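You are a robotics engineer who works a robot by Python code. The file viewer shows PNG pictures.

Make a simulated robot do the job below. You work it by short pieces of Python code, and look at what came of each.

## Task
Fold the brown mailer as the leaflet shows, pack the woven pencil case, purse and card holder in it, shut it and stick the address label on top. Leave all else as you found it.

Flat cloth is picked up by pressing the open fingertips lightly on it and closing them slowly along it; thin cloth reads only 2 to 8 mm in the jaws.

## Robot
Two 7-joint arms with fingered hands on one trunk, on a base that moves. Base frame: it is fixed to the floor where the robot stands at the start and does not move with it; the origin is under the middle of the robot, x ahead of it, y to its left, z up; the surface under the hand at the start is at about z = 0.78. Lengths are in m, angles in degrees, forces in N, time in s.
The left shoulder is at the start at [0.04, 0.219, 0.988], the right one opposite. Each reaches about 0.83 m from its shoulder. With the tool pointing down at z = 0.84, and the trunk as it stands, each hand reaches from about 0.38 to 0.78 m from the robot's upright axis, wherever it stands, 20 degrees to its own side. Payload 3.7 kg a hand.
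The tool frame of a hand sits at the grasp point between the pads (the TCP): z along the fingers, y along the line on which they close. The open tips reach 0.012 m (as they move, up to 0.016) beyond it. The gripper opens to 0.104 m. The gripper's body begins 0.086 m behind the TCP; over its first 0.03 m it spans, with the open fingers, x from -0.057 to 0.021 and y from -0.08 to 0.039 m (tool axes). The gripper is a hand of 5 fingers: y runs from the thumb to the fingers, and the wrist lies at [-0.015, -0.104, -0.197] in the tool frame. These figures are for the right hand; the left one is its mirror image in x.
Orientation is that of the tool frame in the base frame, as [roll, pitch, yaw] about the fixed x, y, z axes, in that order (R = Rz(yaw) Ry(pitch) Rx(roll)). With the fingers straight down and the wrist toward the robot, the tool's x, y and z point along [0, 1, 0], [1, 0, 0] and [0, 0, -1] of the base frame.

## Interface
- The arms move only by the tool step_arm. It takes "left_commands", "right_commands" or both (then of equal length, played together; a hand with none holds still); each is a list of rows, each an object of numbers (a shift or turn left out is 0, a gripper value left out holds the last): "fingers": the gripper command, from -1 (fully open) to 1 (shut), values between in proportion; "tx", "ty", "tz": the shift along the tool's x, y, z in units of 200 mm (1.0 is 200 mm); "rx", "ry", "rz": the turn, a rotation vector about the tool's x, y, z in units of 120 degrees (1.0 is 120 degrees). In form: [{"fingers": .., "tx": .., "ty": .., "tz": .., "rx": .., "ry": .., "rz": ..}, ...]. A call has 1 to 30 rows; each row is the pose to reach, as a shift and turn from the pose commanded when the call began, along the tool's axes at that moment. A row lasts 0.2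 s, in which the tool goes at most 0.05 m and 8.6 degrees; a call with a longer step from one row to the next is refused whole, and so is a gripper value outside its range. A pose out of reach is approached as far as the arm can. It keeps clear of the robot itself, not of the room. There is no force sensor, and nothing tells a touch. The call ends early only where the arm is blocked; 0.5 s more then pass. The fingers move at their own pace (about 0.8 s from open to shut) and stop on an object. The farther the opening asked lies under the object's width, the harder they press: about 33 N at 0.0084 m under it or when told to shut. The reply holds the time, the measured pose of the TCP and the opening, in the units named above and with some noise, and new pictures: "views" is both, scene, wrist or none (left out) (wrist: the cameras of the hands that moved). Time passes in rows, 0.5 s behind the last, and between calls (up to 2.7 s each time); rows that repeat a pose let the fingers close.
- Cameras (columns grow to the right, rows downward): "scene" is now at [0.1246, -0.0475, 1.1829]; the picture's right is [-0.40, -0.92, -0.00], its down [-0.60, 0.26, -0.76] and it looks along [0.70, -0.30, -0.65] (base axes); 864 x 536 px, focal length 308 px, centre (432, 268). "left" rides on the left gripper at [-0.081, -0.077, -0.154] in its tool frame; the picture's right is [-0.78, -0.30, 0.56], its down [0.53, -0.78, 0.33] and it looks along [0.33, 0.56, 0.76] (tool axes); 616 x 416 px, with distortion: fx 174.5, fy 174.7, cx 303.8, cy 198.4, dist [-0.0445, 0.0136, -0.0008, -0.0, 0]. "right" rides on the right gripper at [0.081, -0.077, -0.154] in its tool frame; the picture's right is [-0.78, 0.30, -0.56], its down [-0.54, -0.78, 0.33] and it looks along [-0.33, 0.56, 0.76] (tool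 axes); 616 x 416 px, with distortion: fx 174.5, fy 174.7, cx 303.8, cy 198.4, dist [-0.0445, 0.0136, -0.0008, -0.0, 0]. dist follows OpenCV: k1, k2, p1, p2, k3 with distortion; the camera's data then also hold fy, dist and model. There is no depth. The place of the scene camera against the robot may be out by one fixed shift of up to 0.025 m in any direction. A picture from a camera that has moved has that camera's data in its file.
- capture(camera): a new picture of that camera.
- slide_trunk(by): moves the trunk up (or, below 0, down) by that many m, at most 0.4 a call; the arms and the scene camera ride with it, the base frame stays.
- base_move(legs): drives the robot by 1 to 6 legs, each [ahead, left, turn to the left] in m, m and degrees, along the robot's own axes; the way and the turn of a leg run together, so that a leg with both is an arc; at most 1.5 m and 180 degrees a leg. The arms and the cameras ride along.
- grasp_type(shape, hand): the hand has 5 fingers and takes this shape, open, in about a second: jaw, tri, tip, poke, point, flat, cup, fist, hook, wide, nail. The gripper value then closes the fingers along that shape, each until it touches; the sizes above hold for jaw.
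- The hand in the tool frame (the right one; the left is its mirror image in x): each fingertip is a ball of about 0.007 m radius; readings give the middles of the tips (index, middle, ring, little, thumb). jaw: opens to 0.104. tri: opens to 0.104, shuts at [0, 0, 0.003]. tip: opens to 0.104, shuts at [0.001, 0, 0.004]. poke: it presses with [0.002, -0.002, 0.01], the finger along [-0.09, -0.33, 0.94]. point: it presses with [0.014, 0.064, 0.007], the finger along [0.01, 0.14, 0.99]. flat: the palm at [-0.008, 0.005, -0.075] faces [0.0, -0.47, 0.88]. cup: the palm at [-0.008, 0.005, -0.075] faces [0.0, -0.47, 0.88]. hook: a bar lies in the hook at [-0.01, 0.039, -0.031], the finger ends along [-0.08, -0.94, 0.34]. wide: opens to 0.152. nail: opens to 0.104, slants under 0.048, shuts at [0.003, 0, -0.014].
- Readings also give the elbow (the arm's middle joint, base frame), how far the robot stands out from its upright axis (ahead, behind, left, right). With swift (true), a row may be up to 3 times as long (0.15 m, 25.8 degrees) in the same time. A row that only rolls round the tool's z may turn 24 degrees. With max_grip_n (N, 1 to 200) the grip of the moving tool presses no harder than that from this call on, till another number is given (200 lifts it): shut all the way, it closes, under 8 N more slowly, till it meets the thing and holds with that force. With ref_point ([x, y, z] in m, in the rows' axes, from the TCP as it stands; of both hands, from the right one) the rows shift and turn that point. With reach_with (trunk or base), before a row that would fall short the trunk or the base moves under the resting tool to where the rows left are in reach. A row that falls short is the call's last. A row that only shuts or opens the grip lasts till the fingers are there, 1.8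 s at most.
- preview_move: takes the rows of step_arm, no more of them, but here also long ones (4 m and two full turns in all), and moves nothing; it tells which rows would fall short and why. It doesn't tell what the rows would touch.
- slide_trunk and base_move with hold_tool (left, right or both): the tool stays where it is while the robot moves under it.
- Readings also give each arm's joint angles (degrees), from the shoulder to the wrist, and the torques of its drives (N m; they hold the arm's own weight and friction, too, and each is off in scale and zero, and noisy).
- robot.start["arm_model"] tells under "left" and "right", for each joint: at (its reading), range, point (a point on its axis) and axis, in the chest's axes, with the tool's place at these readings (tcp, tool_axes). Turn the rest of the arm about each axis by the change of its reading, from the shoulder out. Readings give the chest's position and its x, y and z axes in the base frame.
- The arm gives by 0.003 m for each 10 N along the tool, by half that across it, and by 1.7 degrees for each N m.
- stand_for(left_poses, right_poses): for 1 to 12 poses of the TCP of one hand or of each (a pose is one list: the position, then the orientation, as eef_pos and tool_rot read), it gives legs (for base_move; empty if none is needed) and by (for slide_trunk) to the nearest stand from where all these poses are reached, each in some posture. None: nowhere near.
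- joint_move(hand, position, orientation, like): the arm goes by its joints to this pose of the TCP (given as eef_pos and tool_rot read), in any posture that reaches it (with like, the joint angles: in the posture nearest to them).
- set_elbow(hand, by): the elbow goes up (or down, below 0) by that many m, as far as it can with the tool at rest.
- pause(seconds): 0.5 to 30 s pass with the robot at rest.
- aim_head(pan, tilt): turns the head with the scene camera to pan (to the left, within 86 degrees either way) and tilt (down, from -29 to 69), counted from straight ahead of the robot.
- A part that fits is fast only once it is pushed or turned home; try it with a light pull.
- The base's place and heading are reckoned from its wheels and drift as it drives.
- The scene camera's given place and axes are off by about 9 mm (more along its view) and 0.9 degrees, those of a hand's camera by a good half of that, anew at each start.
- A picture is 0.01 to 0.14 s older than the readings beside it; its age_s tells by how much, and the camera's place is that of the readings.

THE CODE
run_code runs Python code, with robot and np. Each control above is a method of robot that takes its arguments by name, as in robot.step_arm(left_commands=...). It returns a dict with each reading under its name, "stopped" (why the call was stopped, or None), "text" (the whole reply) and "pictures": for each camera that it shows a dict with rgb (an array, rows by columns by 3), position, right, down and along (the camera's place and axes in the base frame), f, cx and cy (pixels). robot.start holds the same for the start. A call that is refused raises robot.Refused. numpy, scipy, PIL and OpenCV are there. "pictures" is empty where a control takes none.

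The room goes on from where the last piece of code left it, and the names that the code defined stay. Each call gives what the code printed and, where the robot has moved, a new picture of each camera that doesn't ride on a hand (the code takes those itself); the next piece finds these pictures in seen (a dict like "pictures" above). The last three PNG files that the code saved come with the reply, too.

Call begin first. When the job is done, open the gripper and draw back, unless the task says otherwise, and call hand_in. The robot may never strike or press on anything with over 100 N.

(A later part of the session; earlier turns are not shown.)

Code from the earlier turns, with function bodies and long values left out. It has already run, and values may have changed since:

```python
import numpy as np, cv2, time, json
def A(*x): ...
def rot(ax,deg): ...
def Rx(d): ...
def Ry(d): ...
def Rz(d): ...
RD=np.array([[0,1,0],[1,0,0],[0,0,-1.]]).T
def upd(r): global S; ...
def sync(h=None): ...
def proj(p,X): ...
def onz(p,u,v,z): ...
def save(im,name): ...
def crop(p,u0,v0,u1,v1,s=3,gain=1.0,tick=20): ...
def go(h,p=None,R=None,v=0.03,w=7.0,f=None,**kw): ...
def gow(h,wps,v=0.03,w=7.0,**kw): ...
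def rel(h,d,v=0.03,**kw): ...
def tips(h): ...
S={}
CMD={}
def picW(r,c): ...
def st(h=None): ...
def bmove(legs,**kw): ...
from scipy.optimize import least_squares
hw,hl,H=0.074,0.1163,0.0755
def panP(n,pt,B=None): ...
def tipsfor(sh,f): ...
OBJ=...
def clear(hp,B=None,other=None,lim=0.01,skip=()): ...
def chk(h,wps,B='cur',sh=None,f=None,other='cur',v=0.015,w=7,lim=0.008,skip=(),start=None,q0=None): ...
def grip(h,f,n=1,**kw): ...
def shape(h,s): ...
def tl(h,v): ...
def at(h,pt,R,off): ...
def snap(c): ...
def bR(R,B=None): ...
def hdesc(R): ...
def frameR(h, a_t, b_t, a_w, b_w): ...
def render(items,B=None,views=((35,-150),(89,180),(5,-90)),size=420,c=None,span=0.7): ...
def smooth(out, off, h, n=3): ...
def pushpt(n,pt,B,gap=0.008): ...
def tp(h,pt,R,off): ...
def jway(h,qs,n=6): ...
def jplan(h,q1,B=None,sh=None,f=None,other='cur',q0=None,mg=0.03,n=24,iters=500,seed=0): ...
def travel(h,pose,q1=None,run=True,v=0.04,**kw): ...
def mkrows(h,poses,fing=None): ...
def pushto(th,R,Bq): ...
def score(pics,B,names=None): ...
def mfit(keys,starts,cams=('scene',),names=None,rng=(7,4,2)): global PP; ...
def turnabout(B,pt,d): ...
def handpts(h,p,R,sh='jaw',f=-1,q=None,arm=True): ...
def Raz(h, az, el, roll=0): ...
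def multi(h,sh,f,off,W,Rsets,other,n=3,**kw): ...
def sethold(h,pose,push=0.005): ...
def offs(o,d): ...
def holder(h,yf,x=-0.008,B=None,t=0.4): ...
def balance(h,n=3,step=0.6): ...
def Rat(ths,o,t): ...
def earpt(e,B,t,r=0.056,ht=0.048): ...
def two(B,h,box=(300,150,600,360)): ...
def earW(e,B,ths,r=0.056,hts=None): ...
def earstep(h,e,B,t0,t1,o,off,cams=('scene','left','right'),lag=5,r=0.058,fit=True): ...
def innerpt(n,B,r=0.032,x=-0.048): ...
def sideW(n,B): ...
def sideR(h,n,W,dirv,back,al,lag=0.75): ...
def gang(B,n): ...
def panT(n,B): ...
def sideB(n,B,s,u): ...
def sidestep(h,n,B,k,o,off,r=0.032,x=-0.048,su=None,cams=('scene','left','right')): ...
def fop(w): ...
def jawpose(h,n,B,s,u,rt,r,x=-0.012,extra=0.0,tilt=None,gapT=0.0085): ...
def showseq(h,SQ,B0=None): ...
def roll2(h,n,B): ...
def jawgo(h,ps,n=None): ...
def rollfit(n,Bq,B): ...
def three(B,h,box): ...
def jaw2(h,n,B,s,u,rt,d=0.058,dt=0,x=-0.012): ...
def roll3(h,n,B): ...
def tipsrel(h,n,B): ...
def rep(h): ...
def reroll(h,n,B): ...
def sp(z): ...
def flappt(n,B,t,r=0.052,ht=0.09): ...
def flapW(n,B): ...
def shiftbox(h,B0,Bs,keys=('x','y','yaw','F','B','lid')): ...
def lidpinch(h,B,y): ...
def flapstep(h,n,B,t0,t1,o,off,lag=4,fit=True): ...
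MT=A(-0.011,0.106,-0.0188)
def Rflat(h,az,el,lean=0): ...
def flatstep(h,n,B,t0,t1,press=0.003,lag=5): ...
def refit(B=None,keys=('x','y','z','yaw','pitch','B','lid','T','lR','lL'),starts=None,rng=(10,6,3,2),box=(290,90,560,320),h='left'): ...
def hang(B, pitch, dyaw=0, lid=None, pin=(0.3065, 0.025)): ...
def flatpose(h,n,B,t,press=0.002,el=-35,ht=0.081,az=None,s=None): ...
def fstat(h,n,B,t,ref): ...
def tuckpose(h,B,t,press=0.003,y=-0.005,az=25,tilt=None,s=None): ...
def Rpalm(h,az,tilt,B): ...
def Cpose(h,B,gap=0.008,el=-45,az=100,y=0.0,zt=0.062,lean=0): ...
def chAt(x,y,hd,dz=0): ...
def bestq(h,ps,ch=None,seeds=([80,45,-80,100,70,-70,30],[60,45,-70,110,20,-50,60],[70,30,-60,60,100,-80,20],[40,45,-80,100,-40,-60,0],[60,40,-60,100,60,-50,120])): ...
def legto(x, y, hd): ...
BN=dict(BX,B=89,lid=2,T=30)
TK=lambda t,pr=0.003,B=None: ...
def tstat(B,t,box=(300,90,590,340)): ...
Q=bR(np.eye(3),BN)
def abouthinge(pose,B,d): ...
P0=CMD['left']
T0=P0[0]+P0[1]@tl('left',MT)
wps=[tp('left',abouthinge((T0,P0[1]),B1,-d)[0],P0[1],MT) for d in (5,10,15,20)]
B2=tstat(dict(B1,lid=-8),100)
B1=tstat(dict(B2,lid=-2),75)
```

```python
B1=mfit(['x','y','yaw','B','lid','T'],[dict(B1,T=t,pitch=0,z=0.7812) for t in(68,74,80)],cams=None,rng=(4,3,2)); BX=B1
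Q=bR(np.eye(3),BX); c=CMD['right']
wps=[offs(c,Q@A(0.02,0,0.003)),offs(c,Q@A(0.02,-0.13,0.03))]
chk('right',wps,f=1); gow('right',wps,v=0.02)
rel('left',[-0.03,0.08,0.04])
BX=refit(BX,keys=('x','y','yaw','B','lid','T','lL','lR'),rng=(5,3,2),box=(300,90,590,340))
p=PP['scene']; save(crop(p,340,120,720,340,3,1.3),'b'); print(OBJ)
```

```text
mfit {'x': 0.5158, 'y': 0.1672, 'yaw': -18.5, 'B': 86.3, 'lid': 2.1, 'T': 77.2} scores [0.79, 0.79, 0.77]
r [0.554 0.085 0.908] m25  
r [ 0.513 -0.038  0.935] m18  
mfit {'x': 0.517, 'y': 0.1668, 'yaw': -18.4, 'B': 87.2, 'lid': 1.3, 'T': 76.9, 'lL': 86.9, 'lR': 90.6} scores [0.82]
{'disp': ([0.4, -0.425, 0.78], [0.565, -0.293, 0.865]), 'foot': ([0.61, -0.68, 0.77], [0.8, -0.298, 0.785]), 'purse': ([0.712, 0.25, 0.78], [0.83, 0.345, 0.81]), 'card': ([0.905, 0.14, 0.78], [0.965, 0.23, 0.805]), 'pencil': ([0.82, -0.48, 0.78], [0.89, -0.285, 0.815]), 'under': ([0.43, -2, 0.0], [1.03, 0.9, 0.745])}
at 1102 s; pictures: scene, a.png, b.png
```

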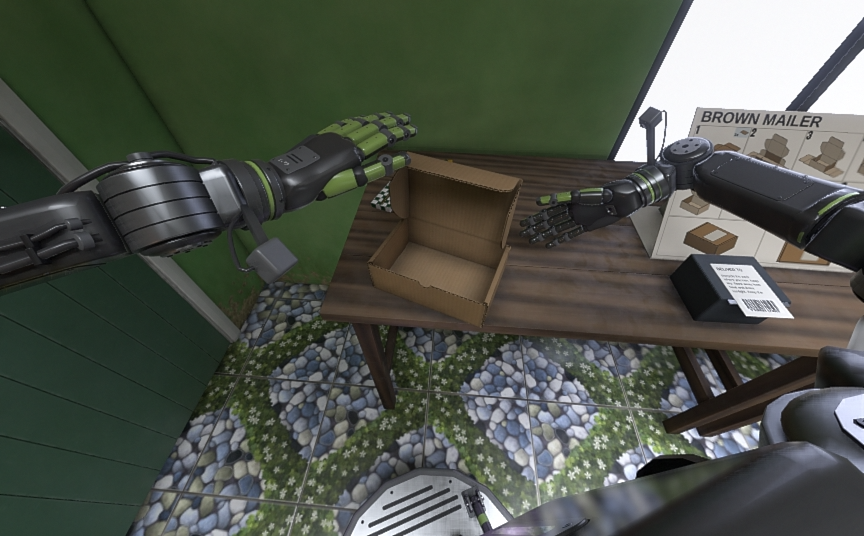

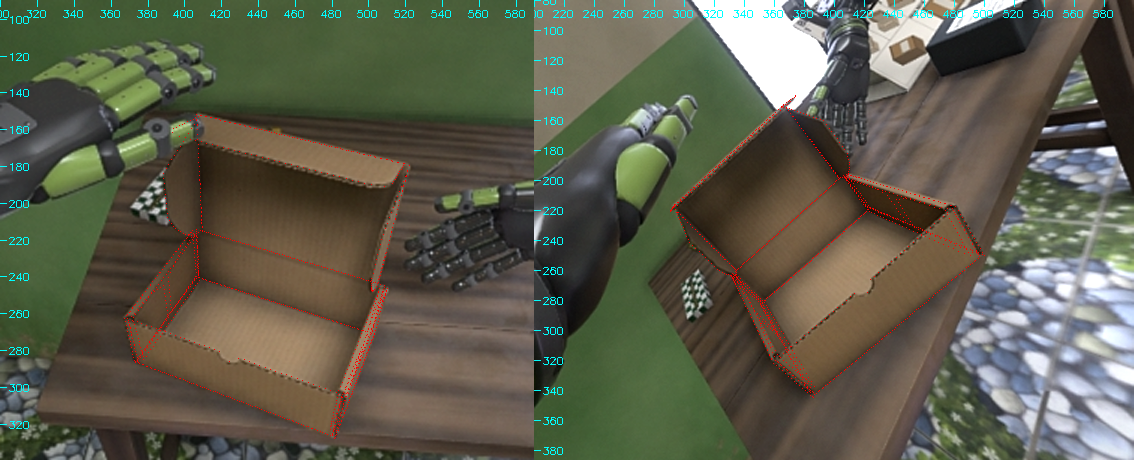

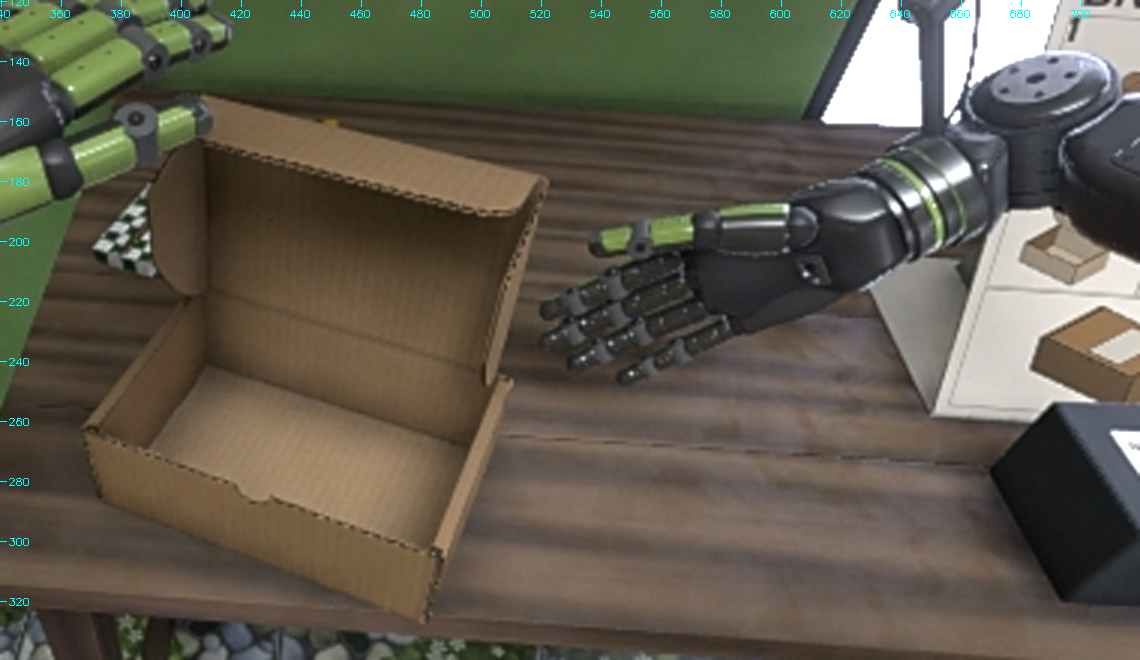

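```python
print([l for l in robot.capture(camera='scene')['text'].split('\n') if 'stand' in l or 'out' in l])
shape('right','jaw')
VIEW=[]
for pos,yaw,tilt in (((0.70,-0.12,0.90),-10,-10),((0.74,0.02,0.90),35,-15)):
    R=Rz(yaw)@Ry(tilt)@RD; ps=(A(pos),R); q,c,P=bestq('right',ps); print(np.round(q),c,clear(handpts('right',*ps,'jaw',-1,q),BX,None,0.04))
    travel('right',ps,q); VIEW.append(snap('right'))
save(cv2.resize(VIEW[0]['rgb'],None,fx=2,fy=2,interpolation=cv2.INTER_CUBIC),'a'); save(cv2.resize(VIEW[1]['rgb'],None,fx=2,fy=2,interpolation=cv2.INTER_CUBIC),'b')
```

```text
[]
[ 68.  78. -72.  96.  43. -61.  65.] 0.2785632557067213 {}
jplan cost 4.5 worst 0.003
[ 69.  65. -70.  79.  78. -37.   4.] 0.5044529620385418 {'lid': ('cam', 29), 'T': ('cam', 30), 'lR': ('cam', 33)}
jplan cost 0.5 worst 0.000
at 1113 s; pictures: scene, a.png, b.png
```

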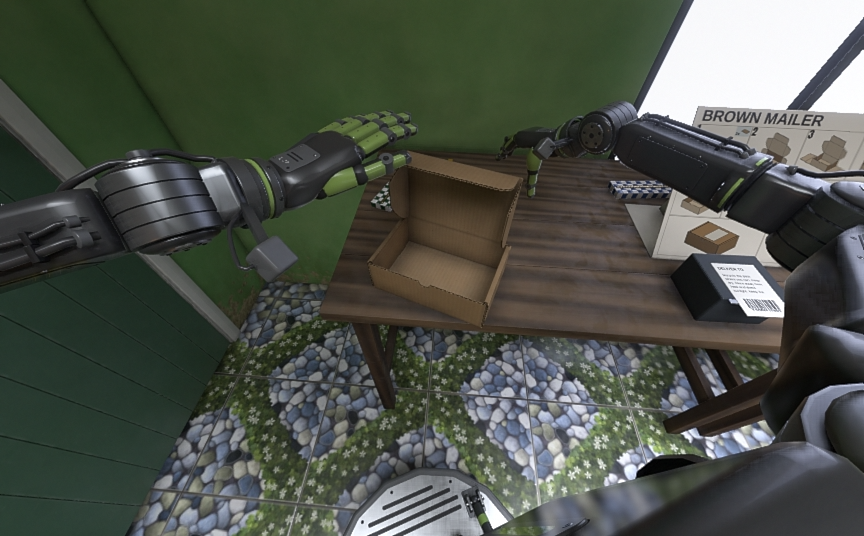

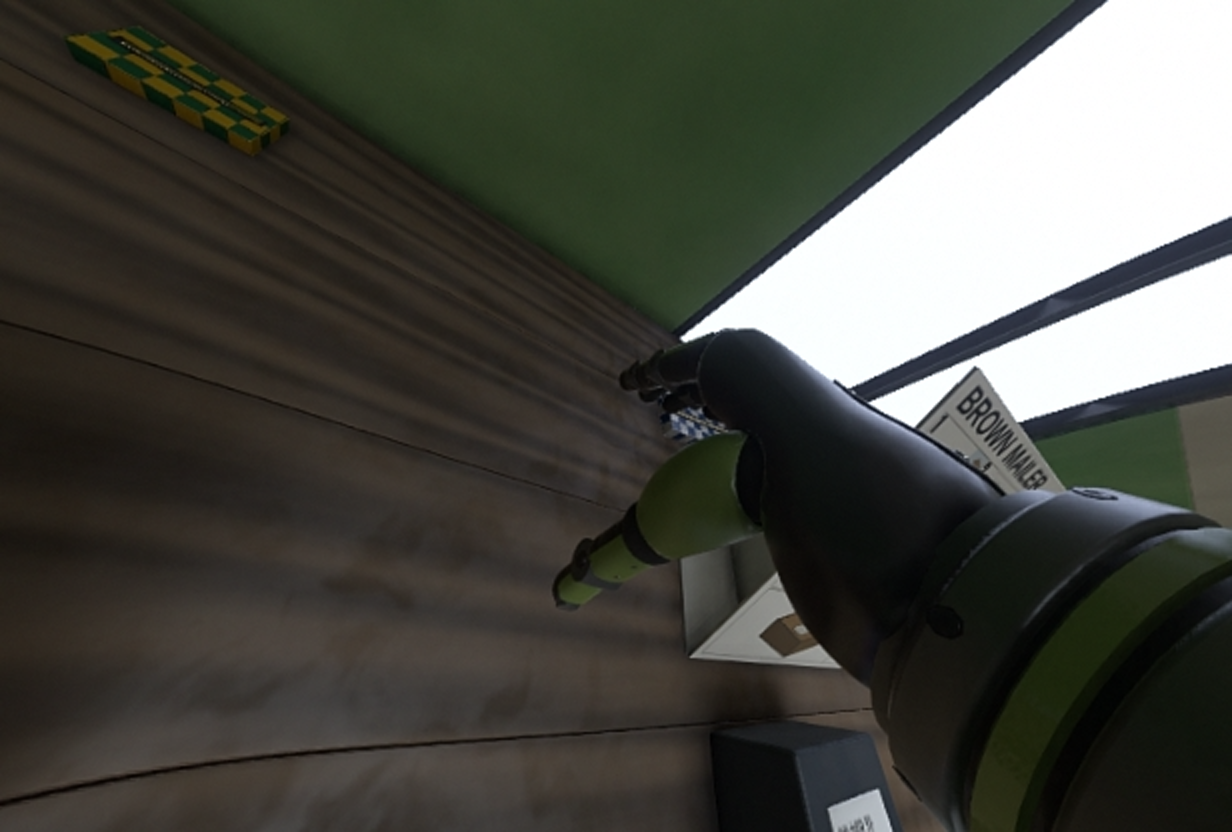

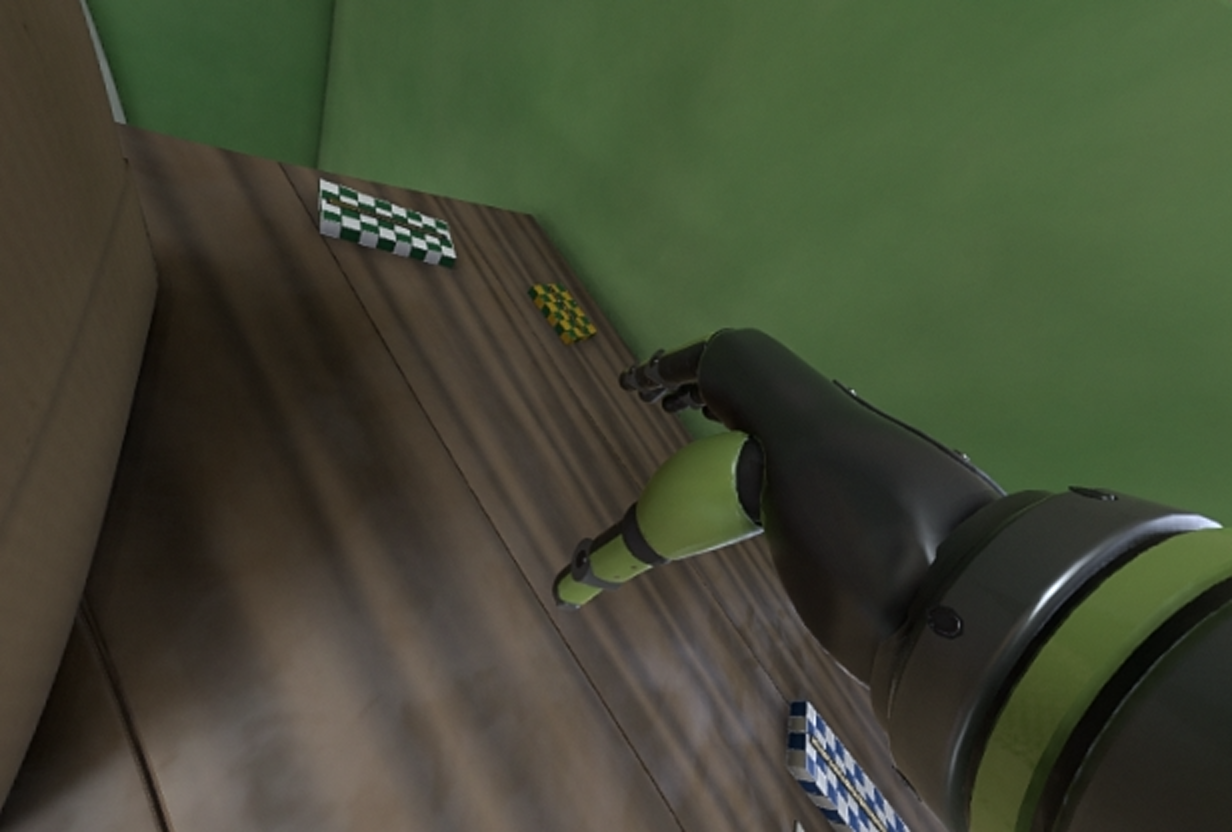

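```python
def camat(h,ps,ref):
    # the hand camera as it would stand with the tool at ps (ref: any picture of it)
    o,R,_=ref['hands'][h]; p=dict(ref); Qr=ps[1]@R.T; p['position']=ps[0]+Qr@(ref['position']-o)
    for k in('right','down','along'): p[k]=Qr@ref[k]
    return p
def seesall(h,ps,X,ref,f=-1,sh='jaw'):
    p=camat(h,ps,ref); uv=proj(p,X); P,r,N=handpts(h,*ps,sh,f); k=np.array([n!='cam' for n in N]); P=P[k]; r=r[k]
    D=X-p['position']; L=np.linalg.norm(D,axis=1); U=D/L[:,None]; W=P-p['position']; s=U@W.T; d=np.sqrt(np.maximum(0,(W*W).sum(1)[None]-s*s))-r*1.2
    m=np.where(s>0.01,d/np.maximum(s,0.01),1).min()
    return min(m,(min(uv[:,0].min(),uv[:,1].min(),616-uv[:,0].max(),416-uv[:,1].max())-15)/300),L.mean()
Xp=A([[x,y,0.79] for x in(0.82,0.89) for y in(-0.28,-0.38,-0.48)]); L=[]
for x in(0.72,0.78,0.82):
  for y in(-0.08,-0.14,-0.19):
    for z in(0.88,0.95):
      for yaw in(-50,-35,0,15,30):
        for tilt in(-15,0,15):
            ps=(A(x,y,z),Rz(yaw)@Ry(tilt)@RD); m,d=seesall('right',ps,Xp,VIEW[0])
            if m>0.02 and camat('right',ps,VIEW[0])['position'][0]>0.70: L.append((d,m,x,y,z,yaw,tilt))
L.sort(); n=0
for d,m,x,y,z,yaw,tilt in L[:60]:
    ps=(A(x,y,z),Rz(yaw)@Ry(tilt)@RD); q,c,P=bestq('right',ps)
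    if c<6:
        print(round(d,2),round(m,2),x,y,z,yaw,tilt,np.round(q),clear(handpts('right',*ps,'jaw',-1,q),BX,None,0.04)); n+=1
        if n>7: break
```

```text
0.39 0.06 0.72 -0.19 0.88 -50 15 [ 77.  63. -73.  56.  62. -83.  69.] {'leaflet': ('f3', 35)}
0.42 0.06 0.72 -0.14 0.88 -50 15 [ 79.  60. -76.  60.  62. -85.  75.] {}
0.44 0.02 0.72 -0.19 0.95 -50 15 [ 88.  63. -76.  56.  62. -91.  66.] {'leaflet': ('f3', 21)}
0.47 0.06 0.72 -0.08 0.88 -50 15 [ 81.  55. -80.  61.  62. -87.  82.] {}
0.47 0.03 0.72 -0.14 0.95 -50 15 [ 86.  59. -73.  59.  60. -94.  71.] {}
0.51 0.02 0.72 -0.08 0.95 -50 15 [ 88.  54. -77.  61.  61. -96.  78.] {}
at 1113 s; pictures: none, as the robot has not moved
```

```python
ps=(A(0.72,-0.15,0.88),Rz(-50)@Ry(15)@RD); q,c,P=bestq('right',ps)
travel('right',ps,q); VIEW.append(snap('right'))
p=VIEW[2]; save(crop(p,130,40,400,260,4,1.5),'a'); save(crop(VIEW[1],140,70,320,190,6,1.5,10),'b'); save(crop(VIEW[0],20,0,160,90,7,1.8,10),'c')
```

```text
jplan cost 0.5 worst 0.000
at 1117 s; pictures: scene, a.png, b.png, c.png
```

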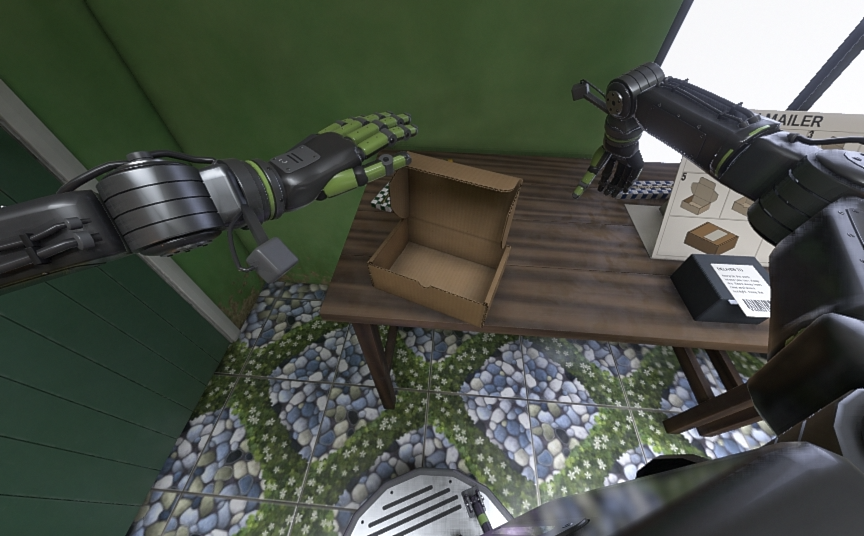

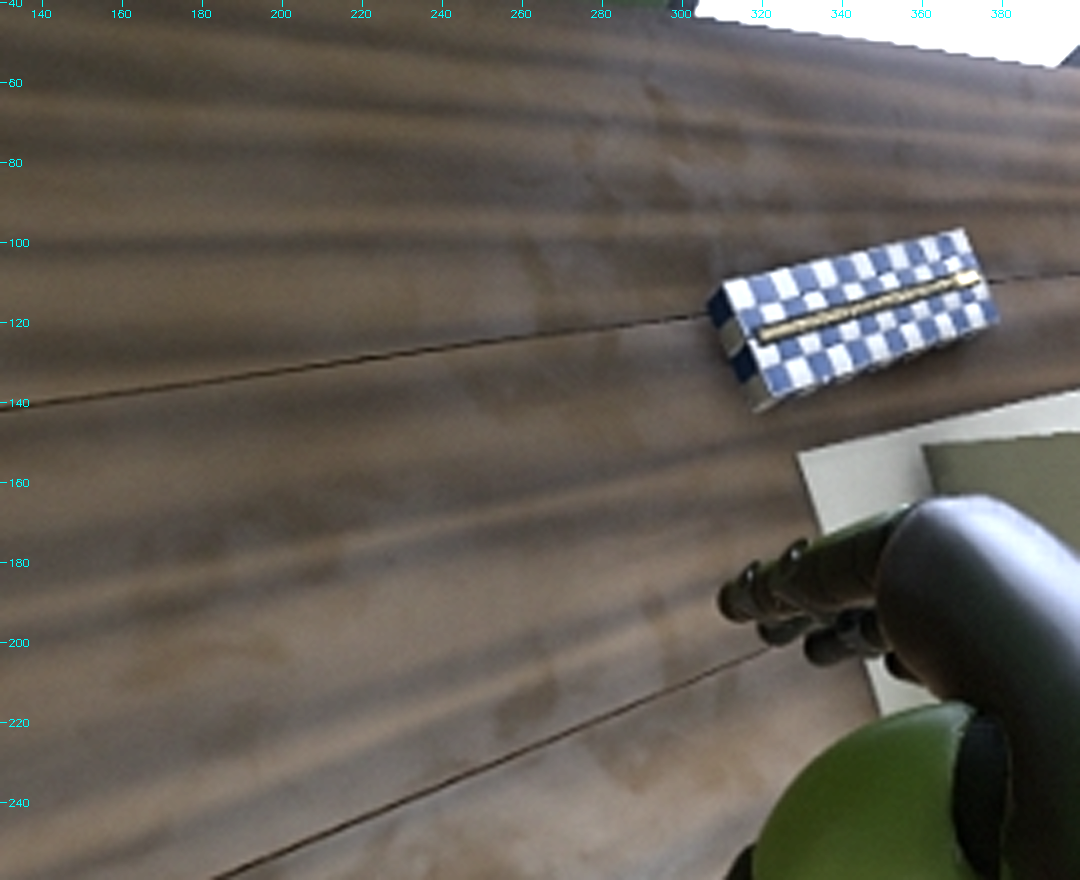

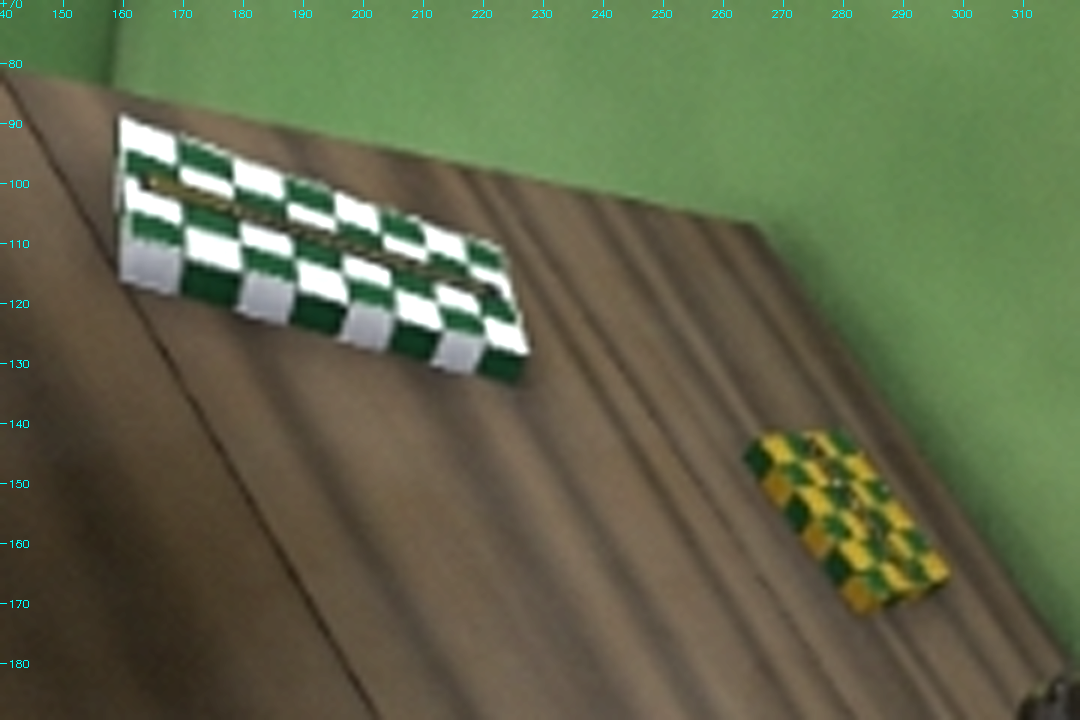

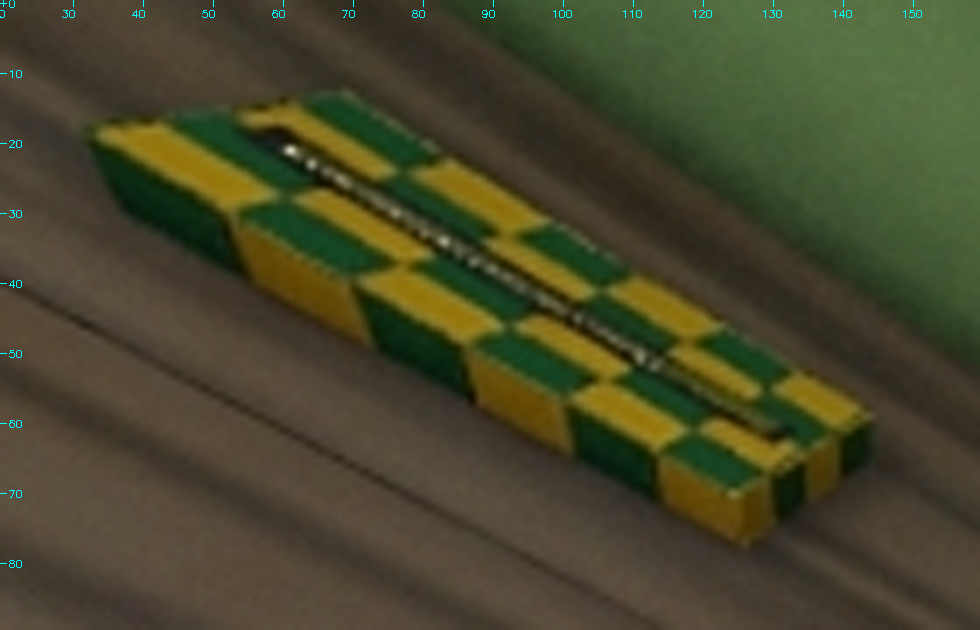

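```python
def cub(I,a,b,c): return A(I['x'],I['y'],I.get('z',0.78))+Rz(I['yaw'])@A(a*I['L']/2,b*I['W']/2,c*I['H'])
def cubfit(obs,I,keys=('x','y','yaw','L','W','H')):
    I=dict(I); sc=A([1 if k=='yaw' else 0.001 for k in keys])
    def f(x):
        I.update(dict(zip(keys,map(float,x*sc)))); return np.concatenate([proj(p,cub(I,*abc))[0]-A(uv) for p,abc,uv in obs])
    s=least_squares(f,A([I.get(k,0.78) for k in keys])/sc); e=f(s.x); print({k:round(v,4) for k,v in I.items()},'rms %.2f'%np.sqrt((e**2).mean())); return I
def cc(p,u0,v0,s,L): return [(p,abc,(u0+x/s-0.5,v0+y/s-0.5)) for abc,(x,y) in L]
IT={}
IT['pencil']=cubfit(cc(VIEW[2],130,40,4,[((1,-1,1),(724,281)),((-1,-1,1),(962,228)),((-1,1,1),(999,320)),((1,1,1),(777,399)),((1,-1,0),(706,305)),((1,1,0),(757,414))]),dict(x=0.85,y=-0.37,yaw=90,L=0.18,W=0.055,H=0.02))
IT['purse']=cubfit(cc(VIEW[1],140,70,6,[((-1,1,1),(120,114)),((1,1,1),(502,246)),((1,-1,1),(530,354)),((-1,-1,1),(127,236)),((-1,-1,0),(120,283)),((1,-1,0),(521,386))]),dict(x=0.77,y=0.3,yaw=-19,L=0.11,W=0.055,H=0.02))
IT['card']=cubfit(cc(VIEW[0],20,0,7,[((1,1,1),(84,128)),((1,-1,1),(345,90)),((-1,-1,1),(874,415)),((-1,1,1),(735,492)),((-1,1,0),(742,546)),((-1,-1,0),(872,462)),((1,1,0),(118,205))])+cc(VIEW[1],140,70,6,[((1,1,1),(762,432)),((1,-1,1),(838,430)),((-1,-1,1),(950,572)),((-1,1,0),(862,617)),((1,1,0),(743,456))]),dict(x=0.93,y=0.19,yaw=90,L=0.09,W=0.055,H=0.02))
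p=VIEW[2]; print('foot corner',onz(p,130+797/4,40+453/4,0.782),'strut foot',onz(p,130+922/4,40+445/4,0.782),'wall',onz(p,300,42,0.78),onz(p,390,56,0.78))
print({k:v for k,v in S.items() if k.startswith('robot')})
save(cv2.resize(p['rgb'],None,fx=2,fy=2,interpolation=cv2.INTER_CUBIC),'a')
```

```text
{'x': 0.8756, 'y': -0.3644, 'yaw': 97.25, 'L': 0.1751, 'W': 0.0557, 'H': 0.0179} rms 0.18
{'x': 0.7851, 'y': 0.3207, 'yaw': -17.3226, 'L': 0.1104, 'W': 0.0561, 'H': 0.0149} rms 0.25
{'x': 0.9414, 'y': 0.2021, 'yaw': 93.7995, 'L': 0.0817, 'W': 0.0531, 'H': 0.0115} rms 0.68
foot corner [ 0.8133 -0.2962  0.782 ] strut foot [ 0.8021 -0.3806  0.782 ] wall [ 1.0421 -0.3185  0.78  ] [ 1.0428 -0.6221  0.78  ]
{'robot x, y, heading': [0.0851, 0.2256, 5.1]}
at 1117 s; pictures: a.png
```

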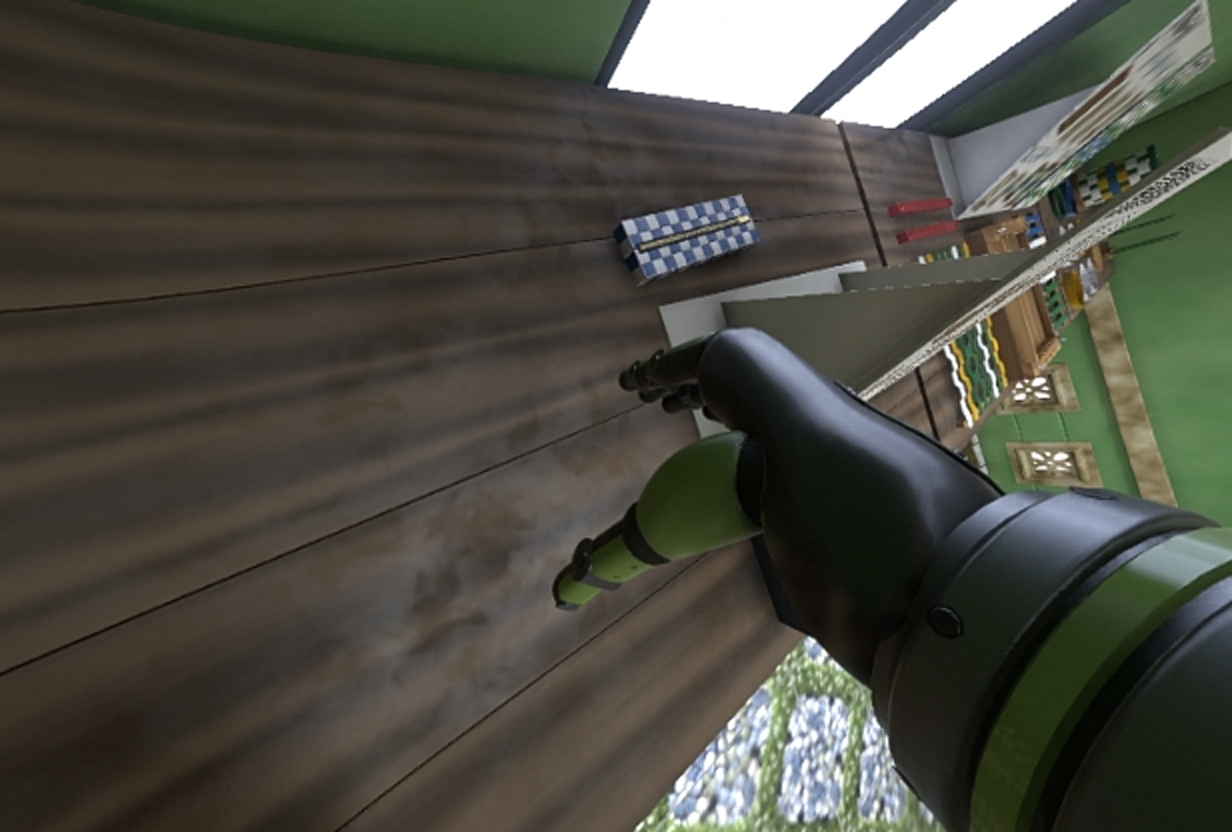

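```python
r=robot.capture(camera='scene'); print(r['text']); upd(r)
p=picW(r,'scene'); save(crop(p,300,290,560,536,3,1.5),'a')
print([np.round(onz(p,u,v,0),3) for u,v in((385,407),(396,404),(440,468),(400,476),(480,476))])
```

```text
taken
[array([0.468, 0.36 , 0.   ]), array([0.483, 0.319, 0.   ]), array([0.285, 0.128, 0.   ]), array([0.248, 0.264, 0.   ]), array([ 0.275, -0.013,  0.   ])]
at 1117 s; pictures: a.png
```

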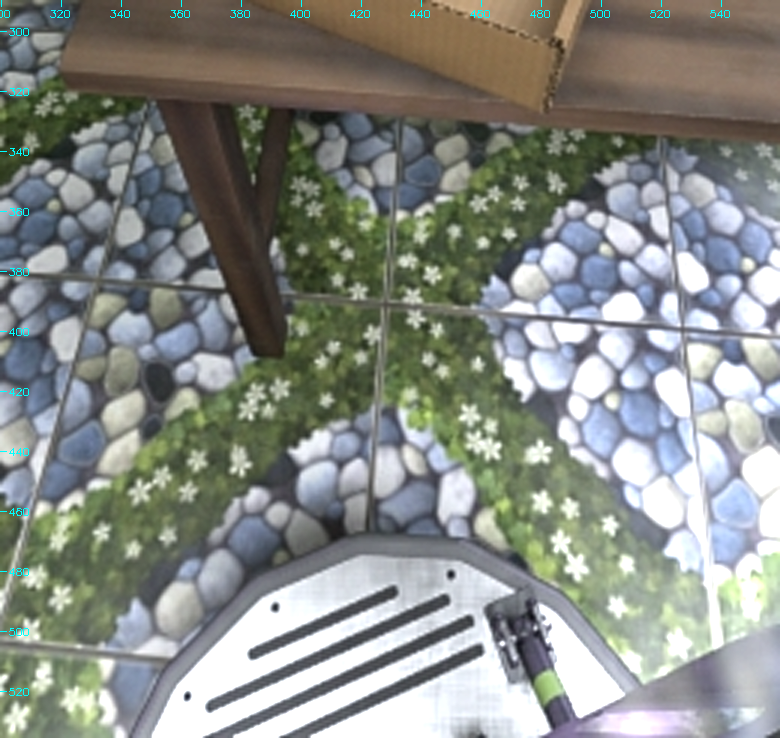

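```python
print({k:v for k,v in S.items() if k not in('text',) and not k.startswith(('left','right'))})
def aabb(I,m=0.0):
    P=A([cub(I,a,b,c) for a in(-1,1) for b in(-1,1) for c in(0,1)]); return (list(P.min(0)-A(m,m,0)),list(P.max(0)+m))
for k in IT: OBJ[k]=aabb(IT[k])
OBJ['foot']=([0.62,-0.72,0.77],[0.815,-0.294,0.785]); OBJ['strut']=([0.70,-0.39,0.78],[0.805,-0.375,1.0]); OBJ['disp']=([0.40,-0.425,0.78],[0.578,-0.29,0.865]); LEAFO=A(0.622,-0.296,0.78)
def gpose(h,I,u=0.0,roll=0,flip=False,zt=0.7895,tilt=0):
    # grasp across the width at u along the length; roll>0 leans the wrist toward the thumb-camera side of the right hand (left of it)
    yaw=I['yaw']-90+(180 if flip else 0); R=Rz(yaw)@Rx(-roll)@Ry(tilt)@RD
    c=A(I['x'],I['y'],zt)+Rz(I['yaw'])@A(u,0,0); return (at(h,c,R,A(0,0,0.0035)),R)
for roll in (15,25,32):
    ps=gpose('right',IT['pencil'],0.062,roll,zt=0.790)
    print(roll,np.round((ps[0]+tipsfor('jaw',fop(0.056))@ps[1].T)*1000).astype(int).tolist())
    for b in((0.10,0.13,25,0),(0.14,0.12,25,0),(0.17,0.10,15,0),(0.17,0.10,25,0.04)):
        ch=chAt(*b); q,c,P=bestq('right',ps,ch); hp=handpts('right',*ps,'jaw',fop(0.085)); lin=np.linspace(0,1,12)[:,None]
        hp=(np.vstack([hp[0],P[5]+(P[3]-P[5])*lin,P[3]+(P[1]-P[3])*lin]),np.r_[hp[1],[0.047]*12,[0.06]*12],hp[2]+['fore']*12+['upper']*12)
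        print('  ',b,np.round(q).astype(int),int(c),np.round(P[3],2),clear(hp,BX,None,0.05,skip=('table','pencil')))
```

```text
{'stopped': None, 't': 1117.3, 'trunk travel left (down, up)': [-0.36, 0.112], 'robot x, y, heading': [0.0851, 0.2256, 5.1], 'stands out': [0.57, 0.367, 0.448, 0.647], 'chest position': [0.0848, 0.2258, 1.1235], 'chest axes': [[0.9959, 0.09, -0.0022], [-0.09, 0.9959, 0.0016], [0.0024, -0.0014, 1.0]], 'head pan, tilt': [-20.1, 49.9], 'arm_model': {'left': {'at': [121.2, -1.37, -79.89, 70.85, -98.92, 97.61, -108.72], 'range': [[-66.0, 170.0], [-23.0, 147.0], [-147.0, 147.0], [2.0, 144.0], [-164.0, 164.0], [-115.0, 115.0], [-172.0, 172.0]], 'point': [[0.0395, 0.153, 0.0002], [0.0395, 0.2215, 0.0001], [0.1208, 0.2194, 0.0494], [0.3084, 0.1947, 0.1673], [0.3417, 0.1129, 0.2045], [0.3767, -0.0736, 0.2648], [0.4098, -0.0738, 0.2209]], 'axis': [[0.0, -1.0, 0.0024], [-0.5185, 0.0021, 0.8551], [-0.8548, 0.0226, -0.5184], [0.5068, -0.1775, -0.8436], [-0.1756, 0.9368, -0.3026], [0.7551, 0.3253, 0.5692], [-0.6028, 0.0034, 0.7979]], 'slides': [False, False, False, False, False, False, False], 'tcp': [0.4814, -0.0895, 0.0678], 'tool_axes': [[-0.0016, 1.0, -0.0055], [1.0, 0.0016, 0.0013], [0.0013, -0.0055, -1.0]]}, 'right': {'at': [26.95, 108.25, -1.2, 112.0, 102.84, -72.83, 21.44], 'range': [[-66.0, 170.0], [-23.0, 147.0], [-147.0, 147.0], [2.0, 144.0], [-164.0, 164.0], [-115.0, 115.0], [-172.0, 172.0]], 'point': [[0.0395, -0.1482, 0.001], [0.0395, -0.2168, 0.0011], [0.0259, -0.3071, 0.0279], [0.0124, -0.5179, 0.0991], [0.0997, -0.5027, 0.1356], [0.2764, -0.4329, 0.1951], [0.3095, -0.4331, 0.1512]], 'axis': [[0.0, -1.0, 0.0024], [-0.8911, -0.0011, -0.4538], [-0.1421, -0.949, 0.2813], [-0.4122, 0.3151, 0.8549], [0.8876, 0.3504, 0.2989], [0.2919, -0.93, 0.2236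], [0.6024, -0.0028, -0.7982]], 'slides': [False, False, False, False, False, False, False], 'tcp': [0.381, -0.4186, -0.0021], 'tool_axes': [[-0.0001, 1.0, -0.0036], [1.0, 0.0001, 0.0008], [0.0008, -0.0036, -1.0]]}}, 'taken': '', 'cut short': 'leg 1'}
15 [[902, -293, 788], [904, -309, 792], [906, -323, 800], [907, -335, 818], [833, -307, 790]]
   (0.1, 0.13, 25, 0) [ 62  62 -69  34  80 -38 -14] 0 [ 0.48 -0.23  1.05] {'foot': ('f4', -1), 'under': ('f0', 36), 'strut': ('wrist', 48), 'leaflet': ('fore', -26)}
   (0.14, 0.12, 25, 0) [ 58  74 -74  57  72 -37   6] 0 [ 0.48 -0.29  1.07] {'foot': ('f4', -1), 'under': ('f0', 36), 'strut': ('fore', 47), 'leaflet': ('fore', -31)}
   (0.17, 0.1, 15, 0) [ 63  63 -73  62  60 -43  13] 0 [ 0.48 -0.32  1.05] {'foot': ('f4', -1), 'under': ('f0', 36), 'strut': ('fore', 39), 'leaflet': ('fore', -34)}
   (0.17, 0.1, 25, 0.04) [ 53  76 -77  66  61 -32  23] 0 [ 0.5  -0.32  1.11] {'foot': ('f4', -1), 'under': ('f0', 36), 'strut': ('fore', 41), 'leaflet': ('fore', -34)}
25 [[902, -293, 787], [904, -309, 794], [906, -321, 805], [906, -330, 824], [833, -307, 790]]
   (0.1, 0.13, 25, 0) [ 62  64 -74  43  60 -37   4] 0 [ 0.47 -0.24  1.06] {'foot': ('f4', -1), 'under': ('f0', 35), 'leaflet': ('fore', 4)}
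   (0.14, 0.12, 25, 0) [ 59  73 -76  63  52 -40  20] 0 [ 0.48 -0.29  1.07] {'foot': ('f4', -1), 'under': ('f0', 35), 'leaflet': ('fore', 0)}
   (0.17, 0.1, 15, 0) [ 63  62 -76  66  44 -47  23] 0 [ 0.48 -0.32  1.05] {'foot': ('f4', -1), 'under': ('f0', 35), 'leaflet': ('fore', -3)}
   (0.17, 0.1, 25, 0.04) [ 53  75 -78  71  42 -39  35] 0 [ 0.5  -0.32  1.11] {'foot': ('f4', -1), 'under': ('f0', 35), 'leaflet': ('fore', -3)}
32 [[902, -294, 786], [904, -308, 795], [906, -319, 807], [906, -325, 828], [833, -307, 790]]
   (0.1, 0.13, 25, 0) [ 62  64 -76  47  47 -40  14] 0 [ 0.47 -0.24  1.05] {'foot': ('f4', -1), 'under': ('f0', 34), 'leaflet': ('fore', 24)}
   (0.14, 0.12, 25, 0) [ 59  72 -77  65  40 -44  27] 0 [ 0.48 -0.29  1.07] {'foot': ('f4', -1), 'under': ('f0', 34), 'leaflet': ('fore', 19)}
   (0.17, 0.1, 15, 0) [ 62  60 -75  68  34 -51  27] 0 [ 0.48 -0.31  1.05] {'foot': ('f4', -1), 'under': ('f0', 34), 'leaflet': ('fore', 13)}
   (0.17, 0.1, 25, 0.04) [ 49  73 -74  72  32 -45  39] 0 [ 0.5  -0.31  1.1 ] {'foot': ('f4', -1), 'under': ('f0', 34), 'leaflet': ('fore', 14)}
at 1117 s; pictures: none, as the robot has not moved
```

```python
def armpts(h,ps,sh,f,P):
    hp=handpts(h,*ps,sh,f); lin=np.linspace(0,1,12)[:,None]
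    return (np.vstack([hp[0],P[5]+(P[3]-P[5])*lin,P[3]+(P[1]-P[3])*lin]),np.r_[hp[1],[0.047]*12,[0.06]*12],hp[2]+['fore']*12+['upper']*12)
ps=gpose('right',IT['pencil'],0.068,42,zt=0.7895)
for b in((0.10,0.13,25,0),(0.13,0.13,25,0)):
    ch=chAt(*b); q,c,P=bestq('right',ps,ch); print(b,np.round(q).astype(int),int(c),np.round(P[3],2),clear(armpts('right',ps,'tip',fop(0.074),P),BX,None,0.06,skip=('pencil','under')))
rel('left',[-0.05,0.06,0.02]); shape('left','jaw')
pk_=(A(0.27,0.56,0.97),Rz(15)@RD); q,c,P=bestq('left',pk_); print(np.round(q),c); travel('left',pk_,q)
pr=(A(0.62,-0.13,0.93),Rz(7)@Rx(-25)@RD); q,c,P=bestq('right',pr); print(np.round(q),c); travel('right',pr,q)
st()
```

```text
(0.1, 0.13, 25, 0) [ 59  62 -75  52  30 -45  24] 0 [ 0.47 -0.23  1.04] {'table': ('f4', 3), 'foot': ('f4', 2), 'leaflet': ('fore', 55)}
(0.13, 0.13, 25, 0) [ 56  68 -75  64  27 -49  30] 0 [ 0.48 -0.26  1.05] {'table': ('f4', 3), 'foot': ('f4', 2), 'leaflet': ('fore', 50)}
[ 82.  76. -72. 128.  70. -72.  44.] 4.229712475465985
jplan cost 1.2 worst 0.097
[ 74.  81. -74. 111.  45. -82.  42.] 0.1109788532366493
jplan cost 0.6 worst 0.006
left p [0.2684 0.5588 0.9687] err [-1.6 -1.2 -1.3] deg 0.2 w 0.0955 jaw q [ 111   76 -103  128   73  -65   46] el [-0.11  0.66  1.15]
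right p [ 0.6186 -0.1287  0.9305] err [-1.4  1.3  0.5] deg 0.4 w 0.0992 jaw q [ 80  81 -80 111  45 -83  43] el [ 0.32 -0.3   1.11]
at 1127 s; pictures: scene
```

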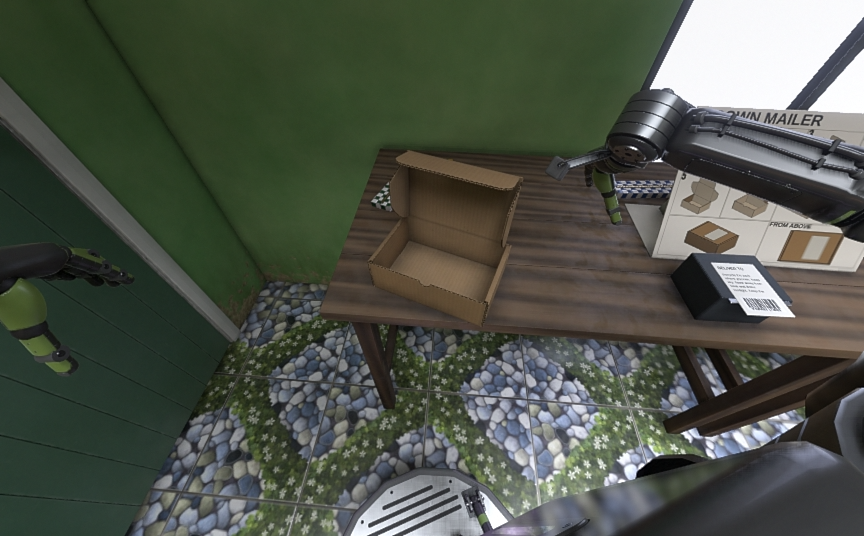

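```python
pr=(A(0.76,-0.16,0.88),Rz(7)@Rx(-30)@RD); wps=[offs(CMD['right'],(0,-0.03,0)),pr]; chk('right',wps,lim=0.04); gow('right',wps)
r=bmove([legto(0.12,0.128,25.35)],hold_tool='right'); print(S.get('cut short'),[l for l in r['text'].split('\n') if 'short' in l]); st()
shape('right','tip'); grip('right',fop(0.076),2)
ps=gpose('right',IT['pencil'],0.068,42,zt=0.7895); pre=offs(ps,(0,0.04,0.045))
chk('right',[pre,ps],lim=0.04,skip=('under',)); go('right',*pre,v=0.02); sync('right'); go('right',*pre)
p=snap('right'); VIEW.append(p)
def drawcub(p,I,box,s,gain=1.5,im=None):
    im=crop(p,*box,s,gain,10 if s>3 else 20) if im is None else im
    for (a,b) in[((-1,-1,c),(1,-1,c)) for c in(0,1)]+[((-1,1,c),(1,1,c)) for c in(0,1)]+[((e,-1,c),(e,1,c)) for c in(0,1) for e in(-1,1)]+[((e,g,0),(e,g,1)) for e in(-1,1) for g in(-1,1)]:
        P0,P1=cub(I,*a),cub(I,*b); k=max(2,int(np.linalg.norm(P1-P0)/0.004))
        for u,v in (proj(p,P0+(P1-P0)*np.linspace(0,1,k)[:,None])-A(box[:2])+0.5)*s: 
            if abs(u)<4000 and abs(v)<4000: cv2.circle(im,(int(u),int(v)),1,(255,0,0),-1)
    return im
save(drawcub(p,IT['pencil'],(200,130,420,330),4),'a')
```

```text
r [ 0.62 -0.16  0.93] m33  
r [ 0.76 -0.16  0.88] m37  
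base [0.1179 0.1273 0.    ] 25.653723457016287
leg 1 []
left p [0.3866 0.5598 0.9718] err [0. 0. 0.] deg 0.0 w 0.0955 jaw q [ 111   76 -103  128   73  -66   46] el [0.01 0.66 1.15]
right p [ 0.7614 -0.1579  0.8794] err [0. 0. 0.] deg 0.0 w 0.0992 jaw q [ 79  80 -88 105  39 -75  44] el [ 0.45 -0.3   1.1 ]
r [ 0.867 -0.255  0.837] m40  pencil:f4/34
r [ 0.867 -0.295  0.792] m56  table:f4/3 pencil:f0/-7 foot:f4/1
at 1140 s; pictures: scene, a.png
```

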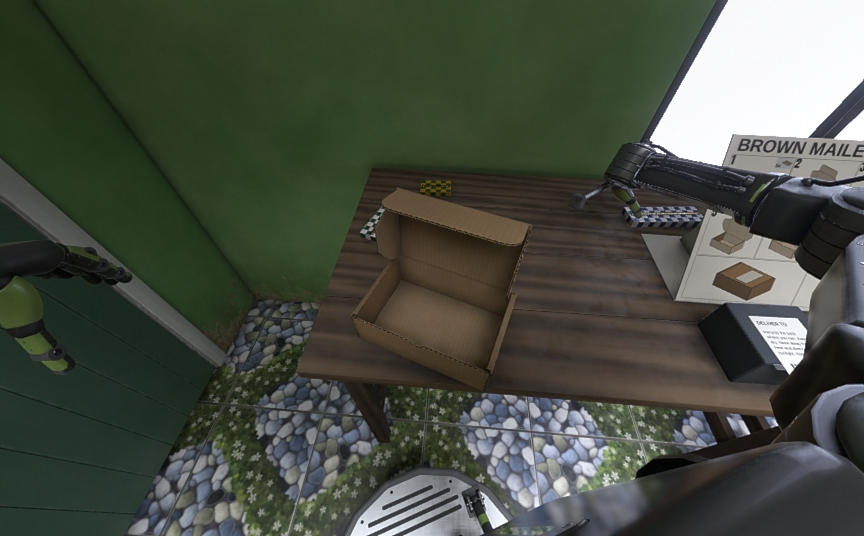

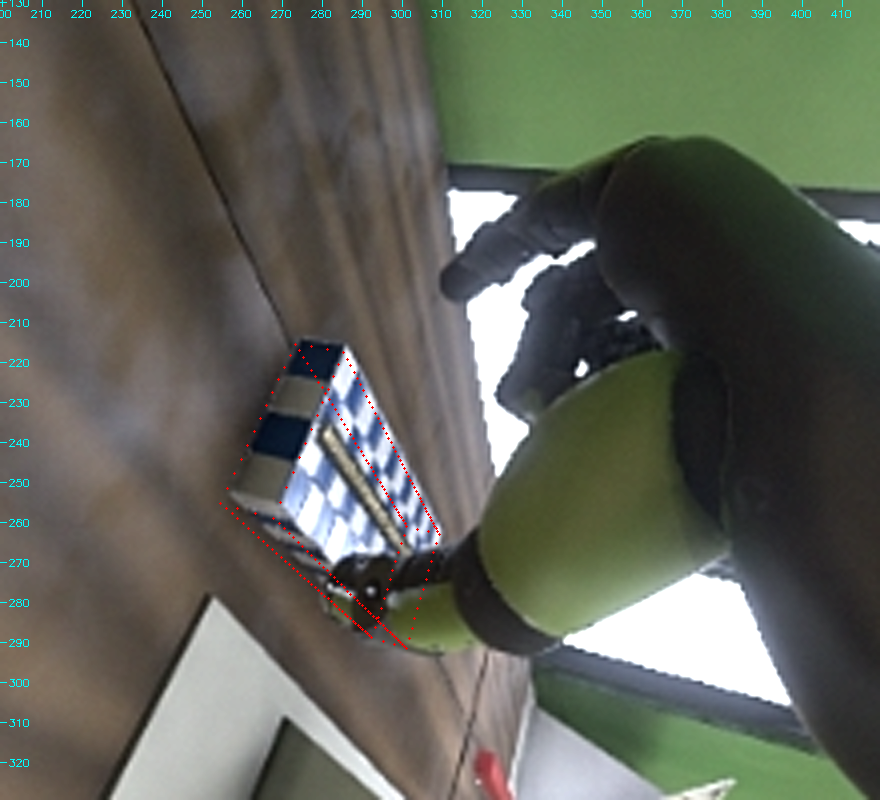

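```python
I=IT['pencil']; I['x']+=0.001
ps=gpose('right',I,0.068,42,zt=0.790)
go('right',*offs(ps,(0,0.008,0.02)),v=0.012); sync('right'); go('right',*ps,v=0.008); print(tips('right')[[0,4]]); st('right')
grip('right',1,3,max_grip_n=15); st('right'); print(tips('right')[[0,4]])
p=snap('right'); save(drawcub(p,I,(200,130,420,330),4),'a')
```

```text
[[ 0.9128 -0.2924  0.7891]
 [ 0.8226 -0.302   0.7904]]
right p [ 0.8678 -0.2952  0.7931] err [ 0.1 -0.6  0.5] deg 0.3 w 0.0751 tip q [ 70  68 -94  62  33 -47  34] el [ 0.49 -0.25  1.07]
right p [ 0.8681 -0.2944  0.794 ] err [0.3 0.2 1.4] deg 0.3 w 0.0482 tip q [ 70  68 -94  62  33 -47  34] el [ 0.49 -0.25  1.07]
[[ 0.899  -0.2922  0.7895]
 [ 0.836  -0.3005  0.791 ]]
at 1146 s; pictures: scene, a.png
```

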